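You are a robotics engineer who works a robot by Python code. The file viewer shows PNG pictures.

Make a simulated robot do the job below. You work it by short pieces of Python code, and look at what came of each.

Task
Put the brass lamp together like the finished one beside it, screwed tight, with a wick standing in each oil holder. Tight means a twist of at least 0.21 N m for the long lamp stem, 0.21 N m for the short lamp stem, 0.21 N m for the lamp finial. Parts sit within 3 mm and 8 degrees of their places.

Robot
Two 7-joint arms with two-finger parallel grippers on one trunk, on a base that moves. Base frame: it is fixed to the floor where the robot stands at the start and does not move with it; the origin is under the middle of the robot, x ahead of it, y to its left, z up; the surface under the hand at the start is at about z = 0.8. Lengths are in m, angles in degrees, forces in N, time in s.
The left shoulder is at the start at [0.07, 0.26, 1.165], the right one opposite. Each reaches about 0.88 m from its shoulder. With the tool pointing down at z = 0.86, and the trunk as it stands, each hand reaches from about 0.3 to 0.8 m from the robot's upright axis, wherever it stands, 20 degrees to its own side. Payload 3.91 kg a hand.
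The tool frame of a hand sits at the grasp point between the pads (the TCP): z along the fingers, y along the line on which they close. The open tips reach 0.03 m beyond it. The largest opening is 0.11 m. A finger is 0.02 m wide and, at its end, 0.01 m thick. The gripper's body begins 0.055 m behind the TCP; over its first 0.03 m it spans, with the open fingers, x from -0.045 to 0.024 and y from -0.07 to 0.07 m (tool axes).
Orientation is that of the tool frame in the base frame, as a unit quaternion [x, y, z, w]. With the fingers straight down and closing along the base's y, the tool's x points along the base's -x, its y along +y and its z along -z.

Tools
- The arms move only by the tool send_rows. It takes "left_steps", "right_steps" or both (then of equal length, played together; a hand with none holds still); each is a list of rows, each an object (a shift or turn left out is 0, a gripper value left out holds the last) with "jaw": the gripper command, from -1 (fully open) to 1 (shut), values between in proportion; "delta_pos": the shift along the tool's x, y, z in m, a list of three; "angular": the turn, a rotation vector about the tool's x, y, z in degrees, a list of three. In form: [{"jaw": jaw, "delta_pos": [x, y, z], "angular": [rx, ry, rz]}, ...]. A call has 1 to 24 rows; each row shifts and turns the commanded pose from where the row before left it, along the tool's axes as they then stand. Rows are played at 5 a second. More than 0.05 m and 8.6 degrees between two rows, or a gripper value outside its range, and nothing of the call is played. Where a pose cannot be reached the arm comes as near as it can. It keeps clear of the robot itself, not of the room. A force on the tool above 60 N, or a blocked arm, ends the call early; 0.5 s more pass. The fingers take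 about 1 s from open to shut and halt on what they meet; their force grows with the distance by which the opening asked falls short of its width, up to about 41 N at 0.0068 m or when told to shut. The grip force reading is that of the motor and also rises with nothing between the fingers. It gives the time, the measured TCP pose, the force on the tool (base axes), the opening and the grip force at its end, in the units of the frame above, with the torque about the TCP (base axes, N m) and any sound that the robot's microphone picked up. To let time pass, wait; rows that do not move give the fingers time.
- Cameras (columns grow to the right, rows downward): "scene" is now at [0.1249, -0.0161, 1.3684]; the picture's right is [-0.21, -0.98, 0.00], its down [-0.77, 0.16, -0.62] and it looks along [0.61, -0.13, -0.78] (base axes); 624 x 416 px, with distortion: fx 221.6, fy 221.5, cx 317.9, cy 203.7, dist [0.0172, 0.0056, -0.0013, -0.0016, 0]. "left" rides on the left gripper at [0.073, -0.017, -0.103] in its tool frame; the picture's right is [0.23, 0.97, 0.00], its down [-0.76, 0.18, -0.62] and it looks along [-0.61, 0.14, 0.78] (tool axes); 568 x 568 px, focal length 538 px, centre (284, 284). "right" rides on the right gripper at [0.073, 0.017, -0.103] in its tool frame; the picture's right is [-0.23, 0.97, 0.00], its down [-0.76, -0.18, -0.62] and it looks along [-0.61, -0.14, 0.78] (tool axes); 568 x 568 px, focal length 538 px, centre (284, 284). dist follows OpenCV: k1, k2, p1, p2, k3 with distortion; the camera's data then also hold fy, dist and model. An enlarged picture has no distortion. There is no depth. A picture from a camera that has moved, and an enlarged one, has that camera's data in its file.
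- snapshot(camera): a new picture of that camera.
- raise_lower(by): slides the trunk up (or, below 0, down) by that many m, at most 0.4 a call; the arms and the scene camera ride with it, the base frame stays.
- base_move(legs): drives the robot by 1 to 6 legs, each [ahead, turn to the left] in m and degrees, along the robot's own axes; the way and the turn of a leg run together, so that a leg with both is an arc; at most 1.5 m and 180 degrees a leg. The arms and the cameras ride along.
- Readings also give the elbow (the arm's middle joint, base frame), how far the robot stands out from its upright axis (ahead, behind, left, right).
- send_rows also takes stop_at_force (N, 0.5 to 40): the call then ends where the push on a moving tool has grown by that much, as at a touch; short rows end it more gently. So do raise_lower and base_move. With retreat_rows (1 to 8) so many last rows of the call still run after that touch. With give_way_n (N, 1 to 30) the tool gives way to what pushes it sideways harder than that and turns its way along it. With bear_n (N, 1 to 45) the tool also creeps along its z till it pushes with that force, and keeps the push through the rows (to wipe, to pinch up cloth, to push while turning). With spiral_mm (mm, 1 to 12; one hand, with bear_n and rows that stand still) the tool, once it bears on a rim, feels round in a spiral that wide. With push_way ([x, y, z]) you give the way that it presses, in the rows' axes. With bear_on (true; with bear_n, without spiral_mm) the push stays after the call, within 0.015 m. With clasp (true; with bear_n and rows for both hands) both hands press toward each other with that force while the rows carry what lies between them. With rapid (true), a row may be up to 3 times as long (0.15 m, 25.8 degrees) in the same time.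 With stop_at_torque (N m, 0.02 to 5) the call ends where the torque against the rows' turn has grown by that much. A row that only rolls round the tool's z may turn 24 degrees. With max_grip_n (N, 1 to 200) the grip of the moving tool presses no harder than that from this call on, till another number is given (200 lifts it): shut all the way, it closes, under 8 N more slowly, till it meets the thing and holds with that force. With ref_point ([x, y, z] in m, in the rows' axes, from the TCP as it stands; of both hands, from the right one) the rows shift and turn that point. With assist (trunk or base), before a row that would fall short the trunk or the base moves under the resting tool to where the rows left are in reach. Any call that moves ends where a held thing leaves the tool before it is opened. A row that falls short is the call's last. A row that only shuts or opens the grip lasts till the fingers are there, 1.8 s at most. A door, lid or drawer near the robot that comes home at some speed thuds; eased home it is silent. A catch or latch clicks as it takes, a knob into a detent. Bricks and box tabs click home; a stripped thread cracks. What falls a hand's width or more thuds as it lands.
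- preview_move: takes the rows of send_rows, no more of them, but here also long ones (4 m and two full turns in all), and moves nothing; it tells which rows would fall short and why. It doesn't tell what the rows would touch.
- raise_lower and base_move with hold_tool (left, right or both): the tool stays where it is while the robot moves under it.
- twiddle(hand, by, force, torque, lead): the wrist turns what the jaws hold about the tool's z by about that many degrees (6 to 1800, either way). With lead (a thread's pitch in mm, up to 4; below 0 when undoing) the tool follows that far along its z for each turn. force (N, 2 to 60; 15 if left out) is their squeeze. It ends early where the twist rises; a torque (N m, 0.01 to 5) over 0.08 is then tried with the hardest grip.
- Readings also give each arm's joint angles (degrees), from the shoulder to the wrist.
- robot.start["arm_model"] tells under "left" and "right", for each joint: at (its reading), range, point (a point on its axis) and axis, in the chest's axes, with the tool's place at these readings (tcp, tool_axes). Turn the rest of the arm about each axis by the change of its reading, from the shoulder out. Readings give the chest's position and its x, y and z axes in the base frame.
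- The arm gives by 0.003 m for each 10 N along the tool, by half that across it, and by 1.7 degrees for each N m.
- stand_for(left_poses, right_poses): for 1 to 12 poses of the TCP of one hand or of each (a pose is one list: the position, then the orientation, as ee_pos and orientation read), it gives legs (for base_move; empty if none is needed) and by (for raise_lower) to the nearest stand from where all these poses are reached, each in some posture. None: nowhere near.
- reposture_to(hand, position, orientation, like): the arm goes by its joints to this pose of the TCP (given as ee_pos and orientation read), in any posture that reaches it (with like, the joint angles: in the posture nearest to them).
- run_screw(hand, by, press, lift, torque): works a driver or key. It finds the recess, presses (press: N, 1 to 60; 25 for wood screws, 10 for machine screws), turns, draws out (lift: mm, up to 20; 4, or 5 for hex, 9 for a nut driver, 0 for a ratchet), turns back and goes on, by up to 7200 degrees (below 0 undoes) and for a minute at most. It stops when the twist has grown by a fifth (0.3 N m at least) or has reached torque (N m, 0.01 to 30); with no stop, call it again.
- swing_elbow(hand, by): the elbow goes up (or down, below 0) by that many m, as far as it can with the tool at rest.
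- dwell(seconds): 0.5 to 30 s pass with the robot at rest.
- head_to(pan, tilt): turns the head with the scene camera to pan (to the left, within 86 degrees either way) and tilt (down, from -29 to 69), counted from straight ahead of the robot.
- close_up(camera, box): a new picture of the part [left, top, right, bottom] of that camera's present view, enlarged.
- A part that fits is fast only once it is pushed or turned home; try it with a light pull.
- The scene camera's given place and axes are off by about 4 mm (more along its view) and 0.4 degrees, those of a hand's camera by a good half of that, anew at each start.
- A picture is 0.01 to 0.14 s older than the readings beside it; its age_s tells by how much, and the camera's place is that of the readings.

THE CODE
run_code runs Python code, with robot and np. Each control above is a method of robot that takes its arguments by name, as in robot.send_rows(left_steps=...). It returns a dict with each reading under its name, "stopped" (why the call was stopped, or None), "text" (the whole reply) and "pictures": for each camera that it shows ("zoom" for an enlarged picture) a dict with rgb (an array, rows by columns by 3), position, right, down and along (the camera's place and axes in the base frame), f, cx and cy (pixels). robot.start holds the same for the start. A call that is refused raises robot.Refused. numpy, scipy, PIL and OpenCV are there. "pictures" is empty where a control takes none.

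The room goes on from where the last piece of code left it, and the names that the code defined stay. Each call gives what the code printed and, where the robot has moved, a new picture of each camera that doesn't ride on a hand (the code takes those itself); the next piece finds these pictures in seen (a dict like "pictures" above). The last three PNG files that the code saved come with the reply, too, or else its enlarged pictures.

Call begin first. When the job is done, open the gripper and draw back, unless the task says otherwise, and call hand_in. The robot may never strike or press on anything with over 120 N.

Request:
begin()

```text
The code runs in /workdir/runs/start0.
clock: 0.0
left_ee_pos: [0.3664, 0.1266, 1.1079]
left_orientation: [-0.001, 1.0, 0.001, -0.001]
left_contact_force: [-0.7, -0.1, -0.6]
left_torque: [0.02, 0.01, 0.04]
left_opening: 0.11
left_grasp_force: 0.0
left_joint angles: [122.8, 21.9, -83.1, 129.9, -83.6, 35.4, -158.0]
left_elbow: [0.3755, 0.3728, 1.361]
right_ee_pos: [0.5603, -0.2638, 1.1551]
right_orientation: [-0.001, 1.0, 0.0, 0.0]
right_contact_force: [-0.9, -0.2, 0.7]
right_torque: [-0.01, 0.01, 0.03]
right_opening: 0.1103
right_grasp_force: 0.0
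right_joint angles: [134.0, 22.4, -123.5, 81.8, -83.6, 41.3, 139.5]
right_elbow: [0.3413, -0.3783, 1.403]
trunk travel left (down, up): [-0.675, 0.265]
robot x, y, heading: [0.0007, -0.0002, 0.0]
stands out: [0.614, 0.284, 0.44, 0.464]
chest position: [-0.0, 0.0007, 1.1651]
chest axes: [[1.0, 0.0, -0.0002], [0.0, 1.0, 0.0], [0.0002, 0.0, 1.0]]
head pan, tilt: [-12.1, 51.5]
at 0 s; pictures: scene
```

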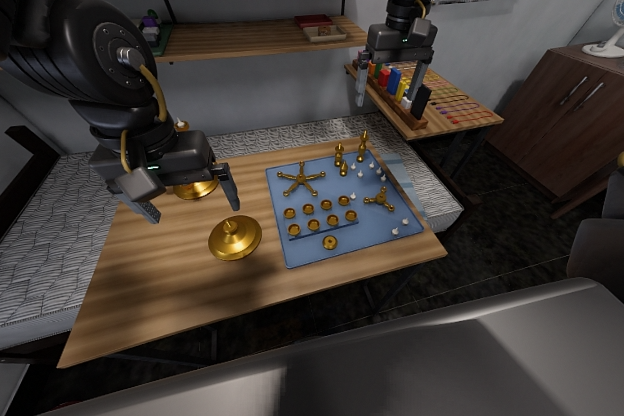

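```python
import numpy as np, json
from PIL import Image
print(robot.start.keys())
print(robot.start["arm_model"])
def save(p,name,scale=1):
    im=Image.fromarray(np.asarray(p['rgb']).astype(np.uint8))
    if scale!=1: im=im.resize((int(im.width*scale),int(im.height*scale)),Image.LANCZOS)
    im.save(name)
r=robot.close_up(camera='scene',box=[255,120,435,280]); print(r['text']); print({k:v for k,v in r['pictures']['zoom'].items() if k!='rgb'}, r['pictures']['zoom']['rgb'].shape)
save(r['pictures']['zoom'],'a.png')
r=robot.snapshot(camera='left'); save(r['pictures']['left'],'b.png')
print({k:v for k,v in r['pictures']['left'].items() if k!='rgb'})
r=robot.snapshot(camera='right'); save(r['pictures']['right'],'c.png')
```

```text
dict_keys(['stopped', 'text', 'clock', 'left_ee_pos', 'left_orientation', 'left_contact_force', 'left_torque', 'left_opening', 'left_grasp_force', 'left_joint angles', 'left_elbow', 'right_ee_pos', 'right_orientation', 'right_contact_force', 'right_torque', 'right_opening', 'right_grasp_force', 'right_joint angles', 'right_elbow', 'trunk travel left (down, up)', 'robot x, y, heading', 'stands out', 'chest position', 'chest axes', 'head pan, tilt', 'pictures', 'arm_model'])
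{'left': {'at': [122.76, 21.85, -83.06, 129.86, -83.65, 35.35, -158.0], 'range': [[-66.0, 170.0], [-23.0, 147.0], [-147.0, 147.0], [2.0, 144.0], [-84.0, 84.0], [-115.0, 115.0], [-172.0, 172.0]], 'point': [[0.0698, 0.1878, 0.0001], [0.0698, 0.2602, 0.0001], [0.1584, 0.3024, 0.0571], [0.3727, 0.3725, 0.1995], [0.3238, 0.1435, 0.1965], [0.3654, 0.1268, 0.1333], [0.3654, 0.1268, 0.0783]], 'axis': [[0.0, -1.0, 0.0], [-0.5412, 0.0, 0.8409], [-0.7805, -0.3722, -0.5023], [0.5751, -0.1123, -0.8104], [-0.7563, 0.3048, -0.5789], [0.3737, 0.9276, 0.0002], [-0.0004, -0.0001, 1.0]], 'slides': [False, False, False, False, False, False, False], 'tcp': [0.3655, 0.1268, -0.0567], 'tool_axes': [[-1.0, -0.0009, -0.0004], [-0.0009, 1.0, 0.0001], [0.0004, 0.0001, -1.0]]}, 'right': {'at': [134.0, 22.44, -123.48, 81.84, -83.65, 41.34, 139.55], 'range': [[-66.0, 170.0], [-23.0, 147.0], [-147.0, 147.0], [2.0, 144.0], [-84.0, 84.0], [-115.0, 115.0], [-172.0, 172.0]], 'point': [[0.0698, -0.1877, 0.0001], [0.0698, -0.2601, 0.0001], [0.1453, -0.3034, 0.073], [0.3403, -0.3806, 0.2377], [0.5206, -0.2312, 0.2389], [0.5596, -0.2644, 0.1807], [0.5596, -0.2644, 0.1257]], 'axis': [[0.0, -1.0, 0.0], [0.6948, 0.0, -0.7192], [0.6648, -0.3817, 0.6422], [-0.428, 0.5099, 0.7462], [0.5712, -0.4872, 0.6606], [0.6487, 0.761, 0.0004], [0.0004, 0.0002, -1.0]], 'slides': [False, False, False, False, False, False, False], 'tcp': [0.5596, -0.2644, -0.0093], 'tool_axes': [[-1.0, -0.0001, -0.0004], [-0.0001, 1.0, 0.0002], [0.0004, 0.0002, -1.0]]}}
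2.59 times; it has an f, cx and cy of its own
{'position': array([ 0.1249, -0.0161,  1.3684]), 'right': array([-0.2104, -0.9776,  0.    ]), 'down': array([-0.7657,  0.1648, -0.6217]), 'along': array([ 0.6078, -0.1308, -0.7832]), 'f': 574.3, 'cx': 241.9, 'cy': 216.1, 'age_s': 0.018} (414, 624, 3)
{'position': array([0.2926, 0.108 , 1.211 ]), 'right': array([-0.2281,  0.9736,  0.001 ]), 'down': array([0.7612, 0.1777, 0.6238]), 'along': array([ 0.6071,  0.1429, -0.7816]), 'f': 537.7, 'cx': 284.0, 'cy': 284.0, 'age_s': 0.021}
at 0 s; pictures: a.png, b.png, c.png
```

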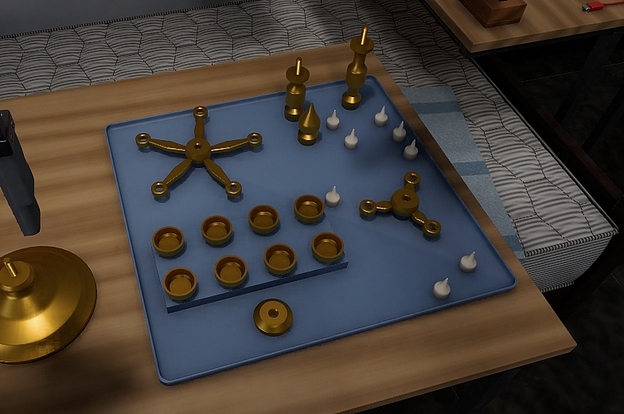

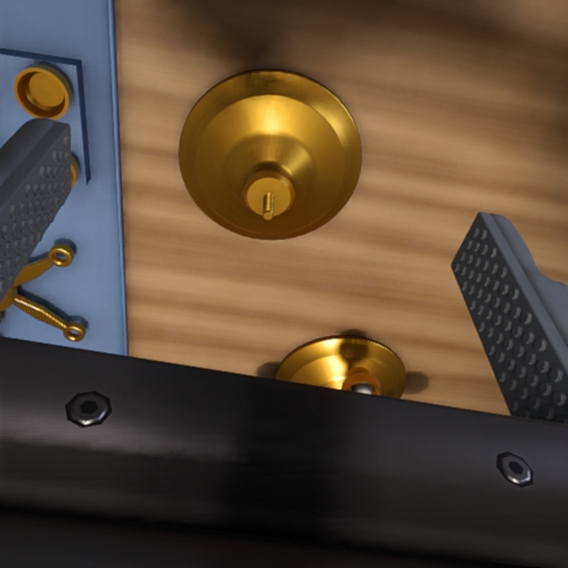

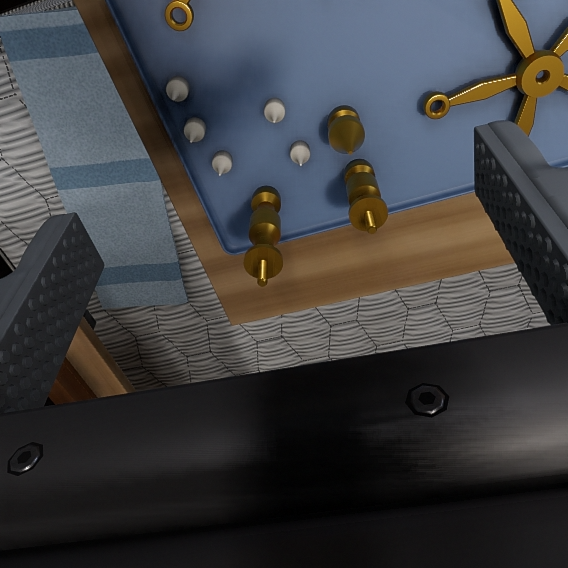

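```python
from scipy.spatial.transform import Rotation as Rot
import cv2, time
S={'r':robot.start}
def upd(r):
    if 'left_ee_pos' in r: S['r']=r
    return r
def pose(h):
    r=S['r']; return np.array(r[h+'_ee_pos'],float), Rot.from_quat(r[h+'_orientation'])
def Rdown(yaw=0):  # fingers down; yaw about base z (deg)
    return Rot.from_euler('z',yaw,degrees=True)*Rot.from_quat([0,1,0,0])
def mkrows(p0,R0,p1,R1,step=0.04,astep=8.0,jaw=None,nmin=1):
    rv=(R0.inv()*R1).as_rotvec()
    n=max(nmin,int(np.ceil(np.linalg.norm(p1-p0)/step-1e-9)),int(np.ceil(np.degrees(np.linalg.norm(rv))/astep-1e-9)))
    rows=[];Rc=R0
    for i in range(n):
        d=Rc.inv().apply((p1-p0)/n)
        row={'delta_pos':[float(x) for x in d],'angular':[float(x) for x in np.degrees(rv/n)]}
        if jaw is not None: row['jaw']=float(jaw)
        rows.append(row); Rc=Rc*Rot.from_rotvec(rv/n)
    return rows
def send(h,rows,**kw):
    r=None
    for i in range(0,len(rows),24):
        r=upd(robot.send_rows(**{h+'_steps':rows[i:i+24]},**kw))
        if r['stopped']: print('STOPPED:',r['stopped']); break
    return r
def st(h):
    r=S['r']; print(h,'pos',np.round(r[h+'_ee_pos'],4),'q',r[h+'_orientation'],'F',r[h+'_contact_force'],'T',r[h+'_torque'],'open',r[h+'_opening'],'gf',r[h+'_grasp_force'],'J',r[h+'_joint angles'],'t',r['clock'])
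def move(h,p=None,R=None,step=0.04,astep=8.0,jaw=None,**kw):
    p0,R0=pose(h)
    p1=p0 if p is None else np.array(p,float); R1=R0 if R is None else R
    r=send(h,mkrows(p0,R0,p1,R1,step,astep,jaw),**kw)
    pe,Re=pose(h)
    e=np.linalg.norm(pe-p1); ea=np.degrees((Re.inv()*R1).magnitude())
    if e>0.002 or ea>1: print('move err',np.round(pe-p1,4),round(ea,2))
    return r
def ray(pic,u,v):
    f=pic.get('f',pic.get('fx')); fy=pic.get('fy',f)
    if 'dist' in pic and pic['dist'] is not None and np.any(np.array(pic['dist'])!=0):
        K=np.array([[f,0,pic['cx']],[0,fy,pic['cy']],[0,0,1.]])
        x,y=cv2.undistortPoints(np.array([[[u,v]]],float),K,np.array(pic['dist'],float))[0,0]
    else: x,y=(u-pic['cx'])/f,(v-pic['cy'])/fy
    d=np.array(pic['along'])+x*np.array(pic['right'])+y*np.array(pic['down'])
    return np.array(pic['position'],float),d/np.linalg.norm(d)
def onz(pic,u,v,z):
    o,d=ray(pic,u,v); return o+d*(z-o[2])/d[2]
def proj(pic,P):
    P=np.atleast_2d(np.array(P,float))-np.array(pic['position'])
    X=np.stack([P@np.array(pic['right']),P@np.array(pic['down']),P@np.array(pic['along'])],1)
    f=pic.get('f',pic.get('fx')); fy=pic.get('fy',f)
    if 'dist' in pic and pic['dist'] is not None and np.any(np.array(pic['dist'])!=0):
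        K=np.array([[f,0,pic['cx']],[0,fy,pic['cy']],[0,0,1.]])
        return cv2.projectPoints(X,np.zeros(3),np.zeros(3),K,np.array(pic['dist'],float))[0][:,0]
    return np.stack([pic['cx']+f*X[:,0]/X[:,2],pic['cy']+fy*X[:,1]/X[:,2]],1)
def tri(obs):
    A=np.zeros((3,3));b=np.zeros(3);L=[]
    for pic,u,v in obs:
        o,d=ray(pic,u,v);M=np.eye(3)-np.outer(d,d);A+=M;b+=M@o;L.append((o,M))
    P=np.linalg.solve(A,b)
    return P,[round(float(np.linalg.norm(M@(P-o))),4) for o,M in L]
def snap(c):
    return robot.snapshot(camera=c)['pictures'][c]
def zoom(c,box):
    return robot.close_up(camera=c,box=[int(round(x)) for x in box])['pictures']['zoom']
P={}
P['s0']=robot.start['pictures']['scene']; print({k:v for k,v in P['s0'].items() if k!='rgb'})
P['l0']=snap('left');P['r0']=snap('right')
P['z0']=zoom('scene',[255,120,435,280])
p,R=pose('left')
rows=mkrows(p,R,np.array([0.30,0.42,1.15]),Rdown(0))
print(robot.preview_move(left_steps=rows)['text'])
r=send('left',rows); print(r['text'])
```

```text
{'position': array([ 0.1249, -0.0161,  1.3684]), 'right': array([-0.2104, -0.9776,  0.    ]), 'down': array([-0.7657,  0.1648, -0.6217]), 'along': array([ 0.6078, -0.1308, -0.7832]), 'f': 221.6, 'cx': 317.9, 'cy': 203.7, 'fy': 221.5, 'dist': array([ 0.0172,  0.0056, -0.0013, -0.0016,  0.    ]), 'model': 'radial', 'age_s': 0.018}
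left hand would fall short: row 5, 6, 7, 8 (row 5: joint 4, 5, 7 at its end (1 is at the shoulder); short by 0.039 m and 0.0 degrees; another posture of the arm reaches the last pose; with assist the robot looks for a place from which the rows are in reach)
clock: 1.7
left_ee_pos: [0.3307, 0.2717, 1.1262]
left_orientation: [0.0, 1.0, 0.001, -0.001]
left_contact_force: [-0.9, 0.3, 0.0]
left_torque: [0.02, -0.02, -0.03]
left_opening: 0.11
left_grasp_force: 0.1
left_joint angles: [136.6, 46.5, -92.2, 141.6, -83.4, 44.6, -172.7]
left_elbow: [0.2664, 0.5152, 1.3694]
left hand out of reach, approached as far as the arm can: row 5 (row 5: joint 4, 5, 7 at its end (1 is at the shoulder); short by 0.038 m and 0.0 degrees)
right_ee_pos: [0.5602, -0.2643, 1.155]
right_orientation: [-0.001, 1.0, 0.0, 0.0]
right_contact_force: [-0.4, 0.2, -1.0]
right_torque: [0.0, 0.0, 0.01]
right_opening: 0.1103
right_grasp_force: 0.0
right_joint angles: [134.0, 22.4, -123.5, 81.7, -83.7, 41.4, 139.4]
right_elbow: [0.3422, -0.3819, 1.4021]
left joints allow a turn about the tool's z of: [0.0, -340.0]
trunk travel left (down, up): [-0.675, 0.265]
robot x, y, heading: [0.0007, -0.0002, 0.0]
stands out: [0.614, 0.284, 0.579, 0.464]
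chest position: [-0.0003, 0.0002, 1.1646]
chest axes: [[1.0, 0.0, 0.0001], [0.0, 1.0, 0.0005], [-0.0001, -0.0005, 1.0]]
head pan, tilt: [-12.2, 51.5]
at 2 s; pictures: scene, 007_zoom.png
```

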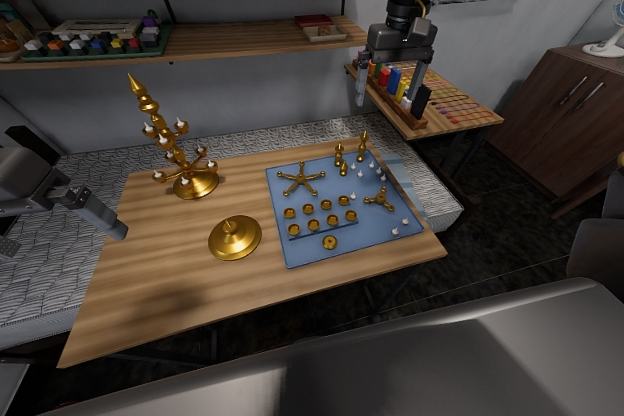

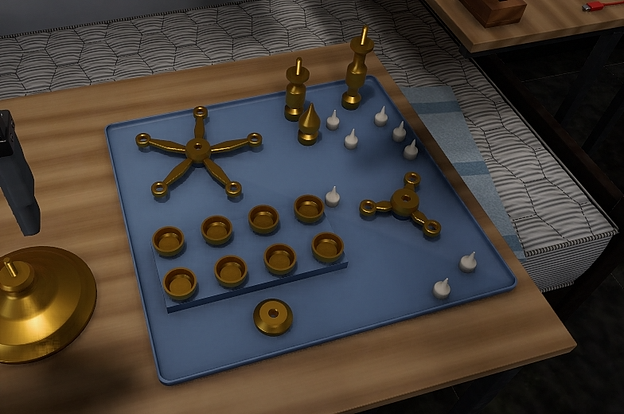

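```python
P['s1']=snap('scene')
P['z1']=zoom('scene',[75,62,285,202]); save(P['z1'],'a.png',1.6)
P['z2']=zoom('scene',[110,62,230,142]); save(P['z2'],'b.png',1.6)
P['z3']=zoom('scene',[130,125,250,205]); save(P['z3'],'c.png',1.6)
for k in ['z1','z2','z3']: print({kk:v for kk,v in P[k].items() if kk!='rgb'},P[k]['rgb'].shape)
```

```text
{'position': array([ 0.1245, -0.0167,  1.368 ]), 'right': array([-2.104e-01, -9.776e-01, -5.000e-04]), 'down': array([-0.7655,  0.1651, -0.6219]), 'along': array([ 0.608 , -0.1305, -0.7831]), 'f': 660.3, 'cx': 711.0, 'cy': 417.7, 'age_s': 0.049} (414, 624, 3)
{'position': array([ 0.1245, -0.0167,  1.368 ]), 'right': array([-2.104e-01, -9.776e-01, -5.000e-04]), 'down': array([-0.7655,  0.1651, -0.6219]), 'along': array([ 0.608 , -0.1305, -0.7831]), 'f': 1152.0, 'cx': 1063.8, 'cy': 725.8, 'age_s': 0.049} (414, 624, 3)
{'position': array([ 0.1245, -0.0167,  1.368 ]), 'right': array([-2.104e-01, -9.776e-01, -5.000e-04]), 'down': array([-0.7655,  0.1651, -0.6219]), 'along': array([ 0.608 , -0.1305, -0.7831]), 'f': 1150.8, 'cx': 965.9, 'cy': 406.1, 'age_s': 0.049} (414, 624, 3)
at 2 s; pictures: a.png, b.png, c.png
```

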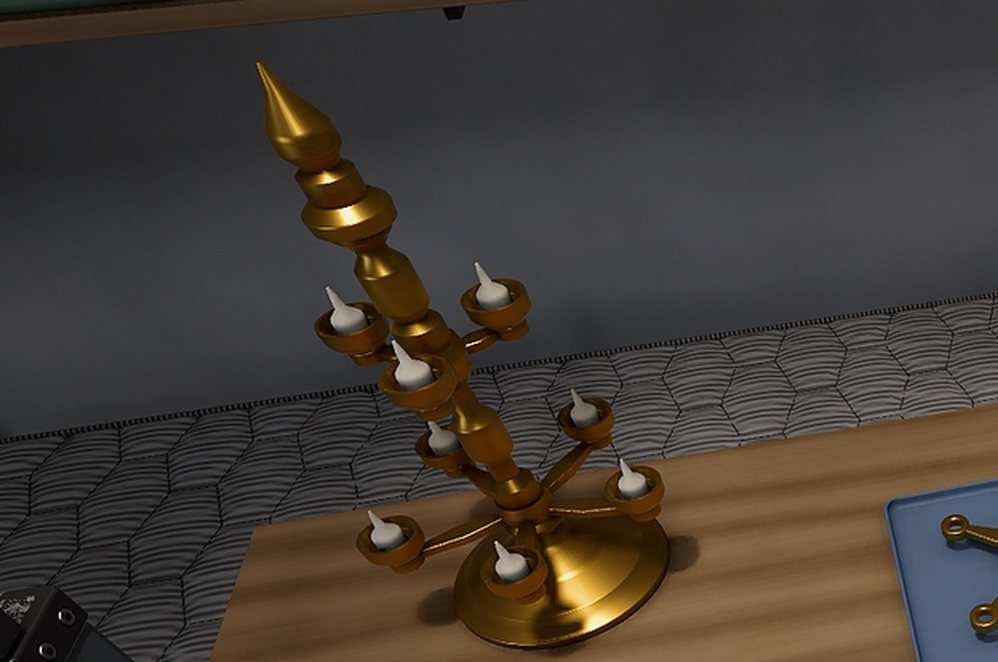

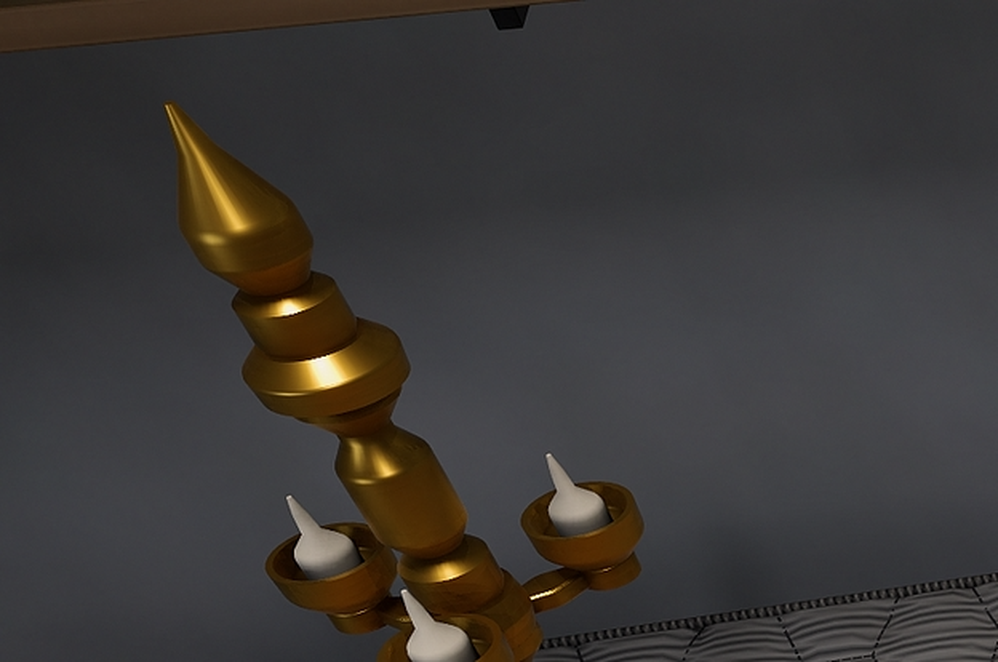

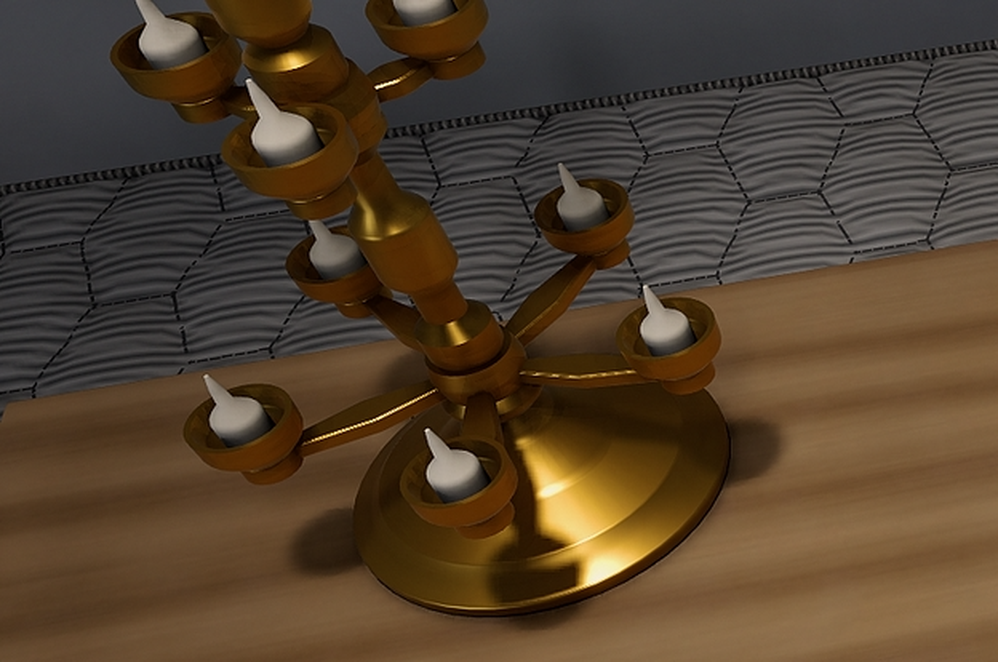

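```python
P['z4']=zoom('scene',[315,122,405,182]); save(P['z4'],'a.png',1.6)
P['z5']=zoom('scene',[275,192,365,252]); save(P['z5'],'b.png',1.6)
P['z6']=zoom('scene',[190,205,280,265]); save(P['z6'],'c.png',1.6)
```

```text
at 2 s; pictures: a.png, b.png, c.png
```

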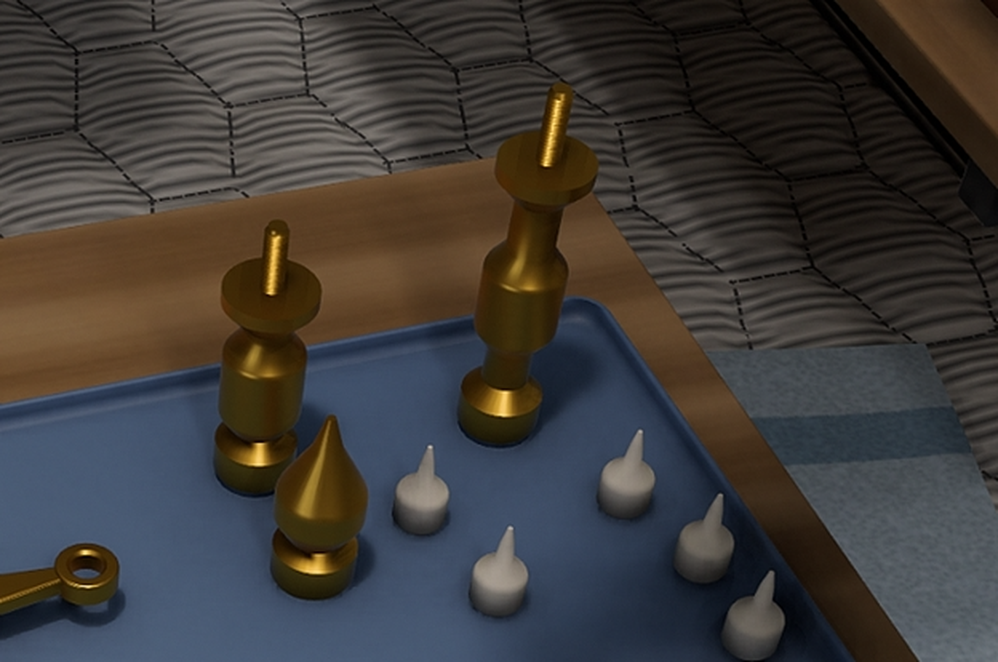

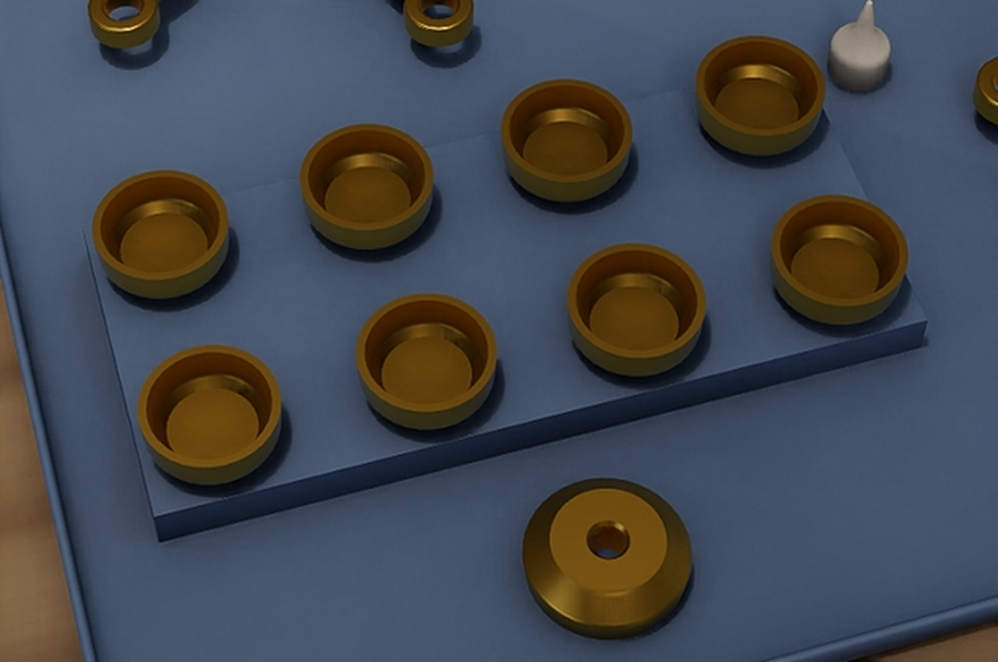

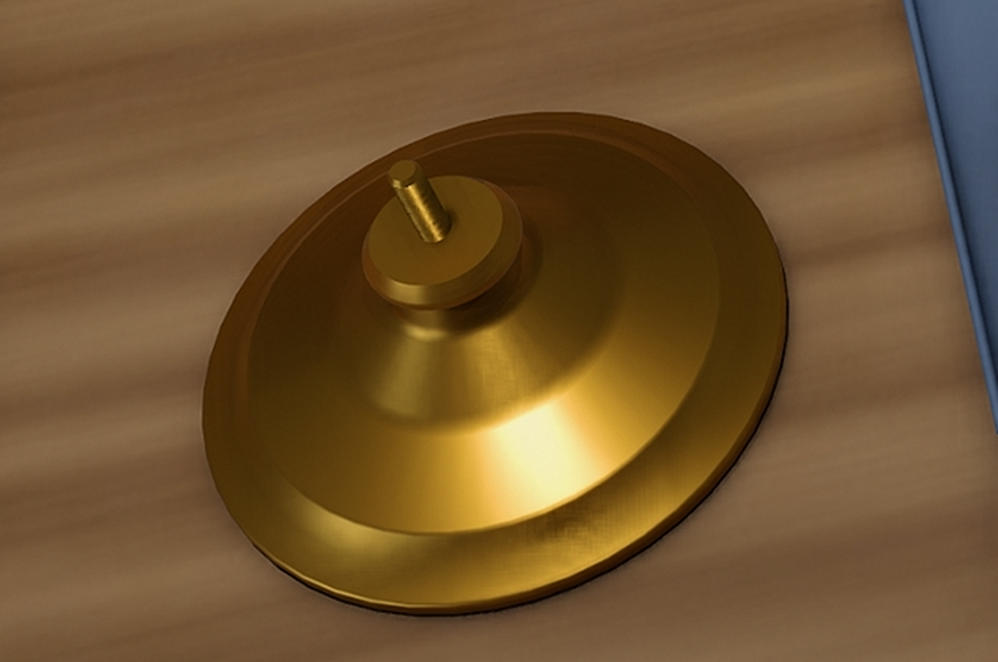

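```python
P['z7']=zoom('scene',[258,150,348,210]); save(P['z7'],'a.png',1.6)
P['z8']=zoom('scene',[338,180,428,240]); save(P['z8'],'b.png',1.6)
P['r1']=zoom('right',[140,60,420,300]); save(P['r1'],'c.png',1.6)
```

```text
at 2 s; pictures: a.png, b.png, c.png
```

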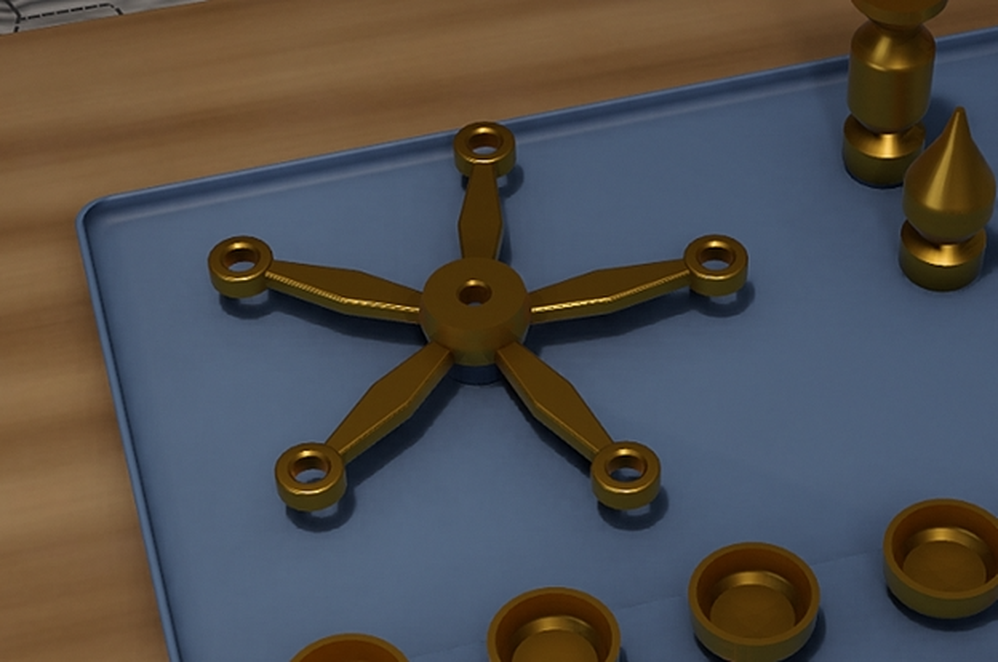

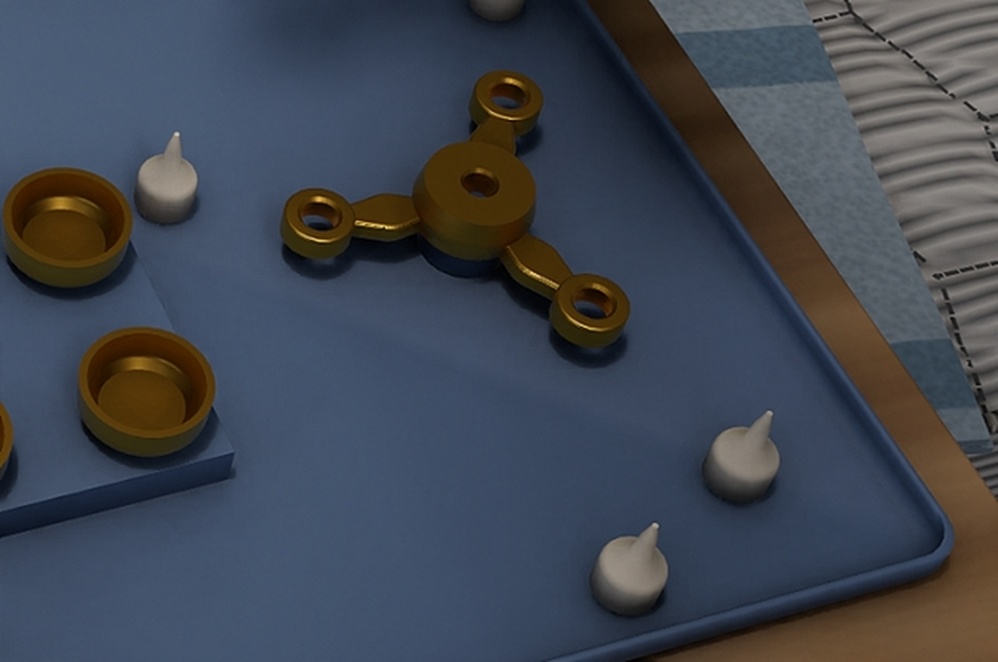

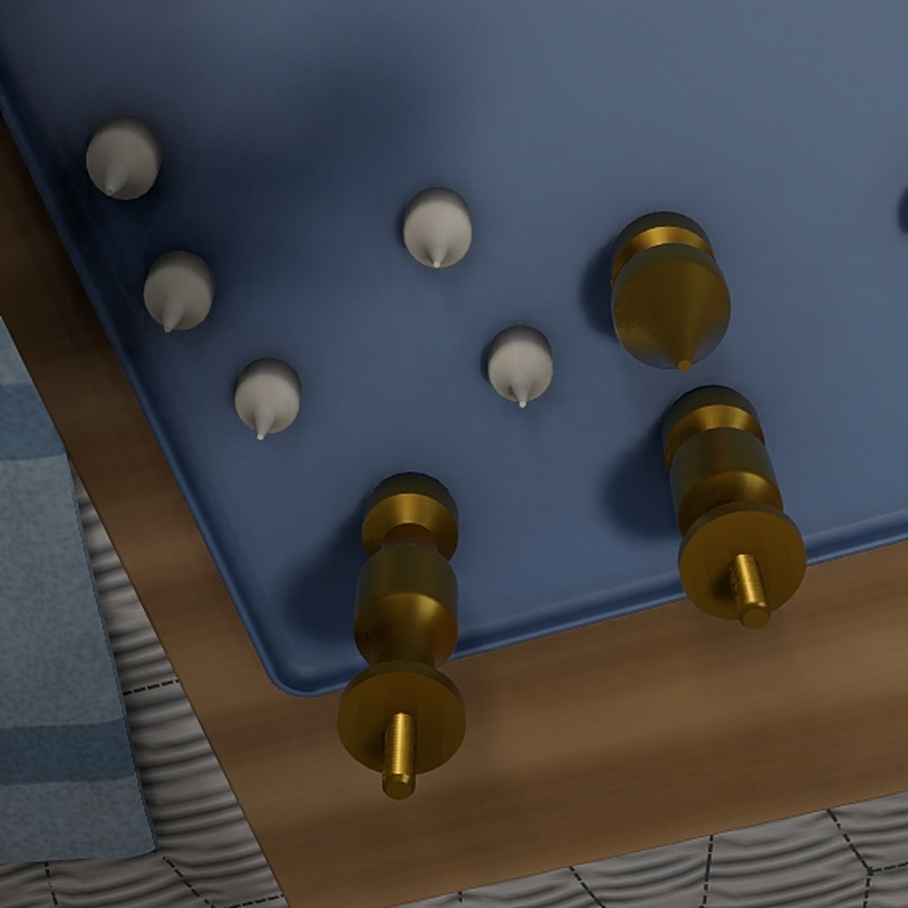

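```python
def scaled(p,s):
    q=dict(p); q['f']=p['f']*s; q['cx']=p['cx']*s; q['cy']=p['cy']*s
    if 'fy' in p: q['fy']=p['fy']*s
    h,w=p['rgb'].shape[:2]
    q['rgb']=np.asarray(Image.fromarray(p['rgb']).resize((int(w*s),int(h*s)),Image.LANCZOS))
    return q
Z={k:scaled(P[k],1.6) for k in P if k[0]=='z' or k=='r1'}
pts={'long':((561,89),(398,787)),'short':((277,225),(755,616)),'fin':((331,417),(684,366)),
'w1':((430,447),(522,404)),'w2':((510,528),(436,265)),'w3':((640,431),(261,437)),'w4':((720,495),(168,329)),'w5':((771,572),(110,192)),
'longsh':((549,162),(401,719)),'shortsh':((273,290),(742,560))}
for k,(a,b) in pts.items():
    X,e=tri([(Z['z4'],*a),(Z['r1'],*b)]); print(k,np.round(X,4),e)
print('hub5',tri([(Z['z7'],475,292),(P['r0'],542,76)]))
print('eye5',tri([(Z['z7'],717,256),(P['r0'],437,105)]))
print('eye3',tri([(Z['z8'],508,93),(P['r0'],179,15)]))
print('basestud',tri([(Z['z6'],403,174),(P['l0'],268,215)]))
print('basesh',tri([(Z['z6'],437,230),(P['l0'],269,196)]))
print('cup',tri([(Z['z5'],210,400),(P['l0'],42,93)]))
```

```text
long [ 0.7422 -0.3203  0.9284] [0.0042, 0.0042]
short [ 0.7338 -0.2287  0.8977] [0.0039, 0.0039]
fin [ 0.6806 -0.2345  0.864 ] [0.0043, 0.0043]
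w1 [ 0.6983 -0.2772  0.8292] [0.0045, 0.0045]
w2 [ 0.6552 -0.2901  0.8304] [0.0048, 0.0048]
w3 [ 0.6909 -0.3476  0.8303] [0.0048, 0.0048]
w4 [ 0.6553 -0.3612  0.8316] [0.005, 0.005]
w5 [ 0.6178 -0.3628  0.8328] [0.0051, 0.0051]
longsh [ 0.7395 -0.3196  0.9041] [0.0041, 0.0041]
shortsh [ 0.7316 -0.2287  0.8746] [0.004, 0.004]
hub5 (array([ 0.66806545, -0.0771092 ,  0.82841525]), [0.0043, 0.0043])
eye5 (array([ 0.67635646, -0.15684556,  0.82012322]), [0.0046, 0.0046])
eye3 (array([ 0.56240636, -0.33944314,  0.82321969]), [0.0053, 0.0053])
basestud (array([0.47240877, 0.13924341, 0.91209619]), [0.0008, 0.0008])
basesh (array([0.47153965, 0.13888664, 0.88954514]), [0.0012, 0.0012])
cup (array([ 0.44918575, -0.01935924,  0.85794794]), [0.0021, 0.0021])
at 2 s; pictures: none, as the robot has not moved
```

```python
V=[]  # calibration views
def view(h,name=None):
    r=robot.snapshot(camera=h); p=r['pictures'][h]
    pp,R=pose(h); p['hand']=h; p['tp']=pp; p['tR']=R
    return p
def campose_for(h,target,yaw,z,tilt=0,vpix=170):
    # tool pose so that the target shows at (284,vpix)
    R=Rdown(yaw)*Rot.from_euler('y',tilt,degrees=True)
    s=1 if h=='right' else -1
    c=np.array([0.073,0.017*s,-0.103]); al=np.array([-0.61,-0.14*s,0.78]); dn=np.array([-0.76,-0.18*s,-0.62])
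    d=R.apply(al+dn*(vpix-284)/538); cz=z+R.apply(c)[2]
    t=(target[2]-cz)/d[2]; cp=np.array(target)-t*d
    return cp-R.apply(c),R
r=robot.snapshot(camera='right'); print(r.keys(), r['text'])
T=[0.62,-0.24,0.82]
for yaw in [0,60,120,180,240]:
    p,R=campose_for('right',T,yaw,1.03)
    print(yaw,np.round(p,3))
p0,R0=pose('right'); rows=[]
for yaw in [0,60,120,180]:
    p,R=campose_for('right',T,yaw,1.03)
    rr=mkrows(p0,R0,p,R,step=1,astep=90); rows+=rr; p0,R0=p,R
print(robot.preview_move(right_steps=rows)['text'])
```

```text
dict_keys(['stopped', 'text', 'taken', 'pictures']) taken
0 [ 0.539 -0.222  1.03 ]
60 [ 0.564 -0.301  1.03 ]
120 [ 0.645 -0.319  1.03 ]
180 [ 0.701 -0.258  1.03 ]
240 [ 0.676 -0.179  1.03 ]
right hand would fall short: row 4 (row 4: joint 3 at its end (1 is at the shoulder); short by 0.005 m and 3.0 degrees; another posture of the arm reaches the last pose; with assist the robot looks for a place from which the rows are in reach)
at 2 s; pictures: scene
```

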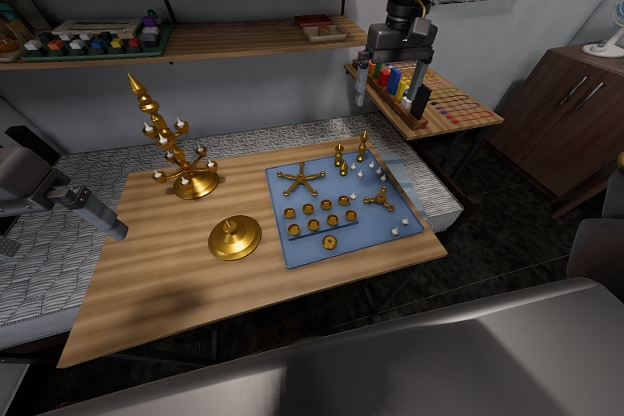

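```python
F={'w1':[0.6983,-0.2772,0.829],'w2':[0.6552,-0.2901,0.830],'w3':[0.6909,-0.3476,0.830],'w4':[0.6553,-0.3612,0.831],'w5':[0.6178,-0.3628,0.832],'fin':[0.6806,-0.2345,0.864]}
F['w6']=onz(Z['z8'],177,133,0.833);F['w7']=onz(Z['z8'],770,412,0.835);F['w8']=onz(Z['z8'],655,525,0.835)
print(F)
def hzoom(h,u,v,half=48):
    u=min(max(u,half),568-half); v=min(max(v,half),568-half)
    z=zoom(h,[u-half,v-half,u+half,v+half]); pp,R=pose(h); z['hand']=h; z['tp']=pp; z['tR']=R
    return z
def calview(h,feats):
    p=view(h); p['crops']={}
    for k,X in feats.items():
        u,v=proj(p,X)[0]
        if 8<u<560 and 8<v<380: p['crops'][k]=hzoom(h,u,v)
    return p
T=[0.63,-0.28,0.82]
for yaw,z in [(0,1.03),(55,1.03),(110,1.03),(160,1.03)]:
    p,R=campose_for('right',T,yaw,z)
    move('right',p,R); robot.dwell(seconds=0.5); upd(robot.dwell(seconds=0.5)); st('right')
    V.append(calview('right',F))
def montage(ims,cols,name,size=None):
    ims=[np.asarray(i) for i in ims]
    if size: ims=[cv2.resize(i,size,interpolation=cv2.INTER_AREA) for i in ims]
    h=max(i.shape[0] for i in ims); w=max(i.shape[1] for i in ims); rows=(len(ims)+cols-1)//cols
    M=np.zeros((rows*h,cols*w,3),np.uint8)
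    for n,i in enumerate(ims): M[n//cols*h:n//cols*h+i.shape[0],n%cols*w:n%cols*w+i.shape[1]]=i
    Image.fromarray(M).save(name)
montage([v['rgb'] for v in V],2,'a.png')
print([list(v['crops']) for v in V])
c=V[0]['crops']['w2']; print({k:v for k,v in c.items() if k!='rgb'},c['rgb'].shape,{k:v for k,v in V[0].items() if k not in('rgb','crops')})
montage([c['rgb'] for c in V[0]['crops'].values()],3,'b.png',(284,284))
```

```text
{'w1': [0.6983, -0.2772, 0.829], 'w2': [0.6552, -0.2901, 0.83], 'w3': [0.6909, -0.3476, 0.83], 'w4': [0.6553, -0.3612, 0.831], 'w5': [0.6178, -0.3628, 0.832], 'fin': [0.6806, -0.2345, 0.864], 'w6': array([ 0.56217198, -0.22840629,  0.833     ]), 'w7': array([ 0.43306114, -0.3509372 ,  0.835     ]), 'w8': array([ 0.40667146, -0.30605201,  0.835     ])}
right pos [ 0.5483 -0.2606  1.0298] q [-0.001, 1.0, 0.0, 0.0] F [-0.7, 0.6, -1.0] T [0.03, -0.01, -0.05] open 0.1103 gf 0.0 J [124.5, 28.2, -124.6, 97.5, -69.4, 27.5, 155.1] t 4.1
right pos [ 0.5695 -0.3376  1.0302] q [-0.459, 0.888, 0.001, 0.001] F [0.0, -0.1, 1.0] T [0.01, -0.01, -0.02] open 0.1103 gf 0.0 J [126.0, 32.4, -132.0, 89.7, -69.2, 30.0, 87.0] t 7.1
right pos [ 0.6398 -0.3631  1.0306] q [0.821, -0.572, 0.0, 0.0] F [-0.3, -0.6, -0.5] T [0.0, -0.01, 0.0] open 0.1103 gf 0.0 J [120.1, 22.7, -139.3, 63.4, -69.5, 40.7, 15.7] t 9.8
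move err [-0.0101 -0.0046  0.0004] 7.3
right pos [ 0.6918 -0.3287  1.0297] q [0.972, -0.237, 0.002, 0.0] F [0.3, 0.6, 0.1] T [-0.03, -0.04, 0.01] open 0.1103 gf 0.2 J [110.8, 8.6, -147.2, 36.0, -73.4, 54.9, -37.6] t 12.6
[['w1', 'w2', 'w3', 'w4', 'w5', 'fin', 'w6'], ['w1', 'w2', 'w3', 'w4', 'w5', 'fin', 'w6'], ['w1', 'w2', 'w3', 'w4', 'w5', 'fin', 'w6'], ['w1', 'w2', 'w3', 'w4', 'w5', 'fin', 'w6', 'w7', 'w8']]
{'position': array([ 0.4746, -0.2428,  1.1333]), 'right': array([0.2277, 0.9737, 0.0012]), 'down': array([ 0.761 , -0.1787,  0.6236]), 'along': array([ 0.6075, -0.1411, -0.7817]), 'f': 3181.6, 'cx': 331.3, 'cy': 674.5, 'age_s': 0.029, 'hand': 'right', 'tp': array([ 0.5483, -0.2606,  1.0298]), 'tR': Rotation.from_matrix(array([[-0.999998, -0.002   ,  0.      ],
                            [-0.002   ,  0.999998,  0.      ],
                            [-0.      ,  0.      , -1.      ]]))} (568, 568, 3) {'position': array([ 0.4746, -0.2428,  1.1333]), 'right': array([0.2277, 0.9737, 0.0012]), 'down': array([ 0.761 , -0.1787,  0.6236]), 'along': array([ 0.6075, -0.1411, -0.7817]), 'f': 537.7, 'cx': 284.0, 'cy': 284.0, 'age_s': 0.029, 'hand': 'right', 'tp': array([ 0.5483, -0.2606,  1.0298]), 'tR': Rotation.from_matrix(array([[-0.999998, -0.002   ,  0.      ],
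                            [-0.002   ,  0.999998,  0.      ],
                            [-0.      ,  0.      , -1.      ]]))}
at 13 s; pictures: scene, a.png, b.png
```

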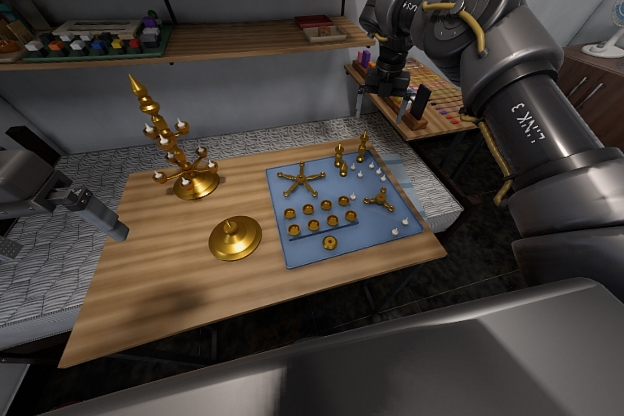

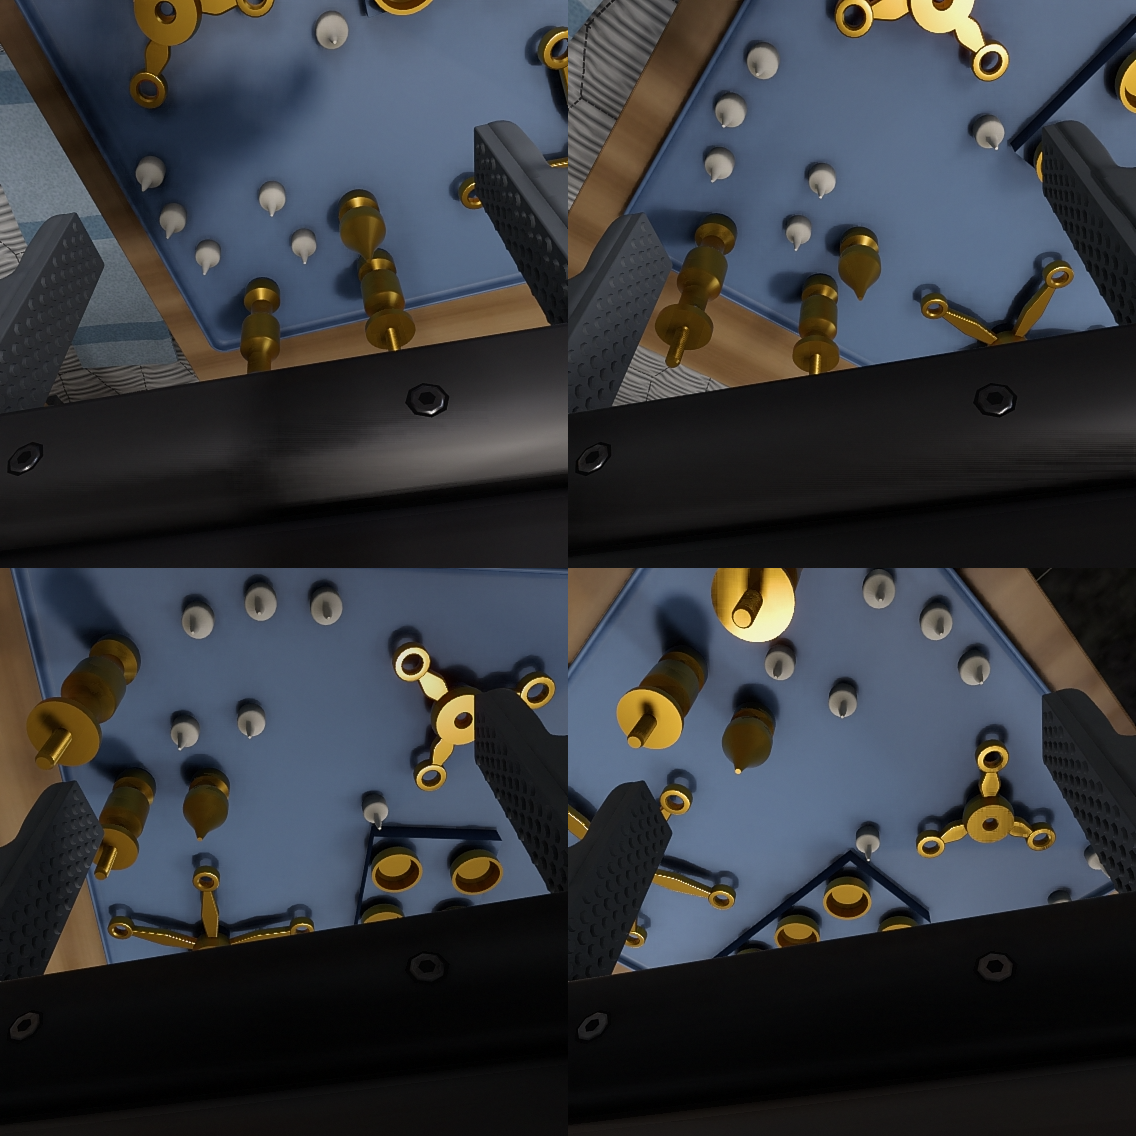

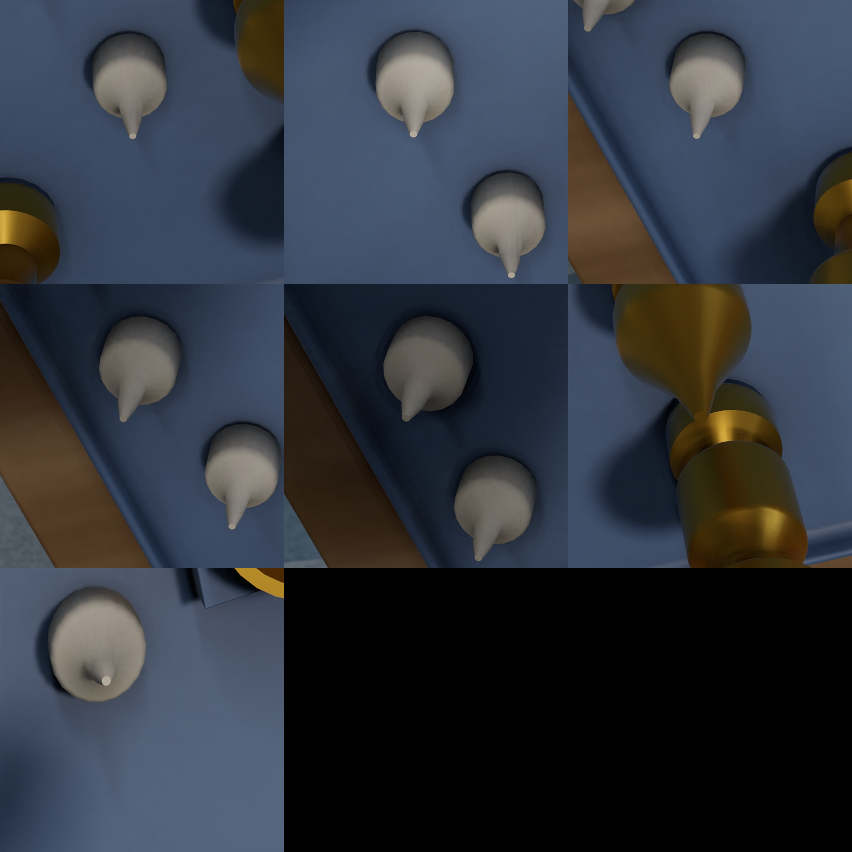

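```python
for i,n in zip([1,2,3],'abc'):
    montage([c['rgb'] for c in V[i]['crops'].values()],3,n+'.png',(284,284))
```

```text
at 13 s; pictures: a.png, b.png, c.png
```

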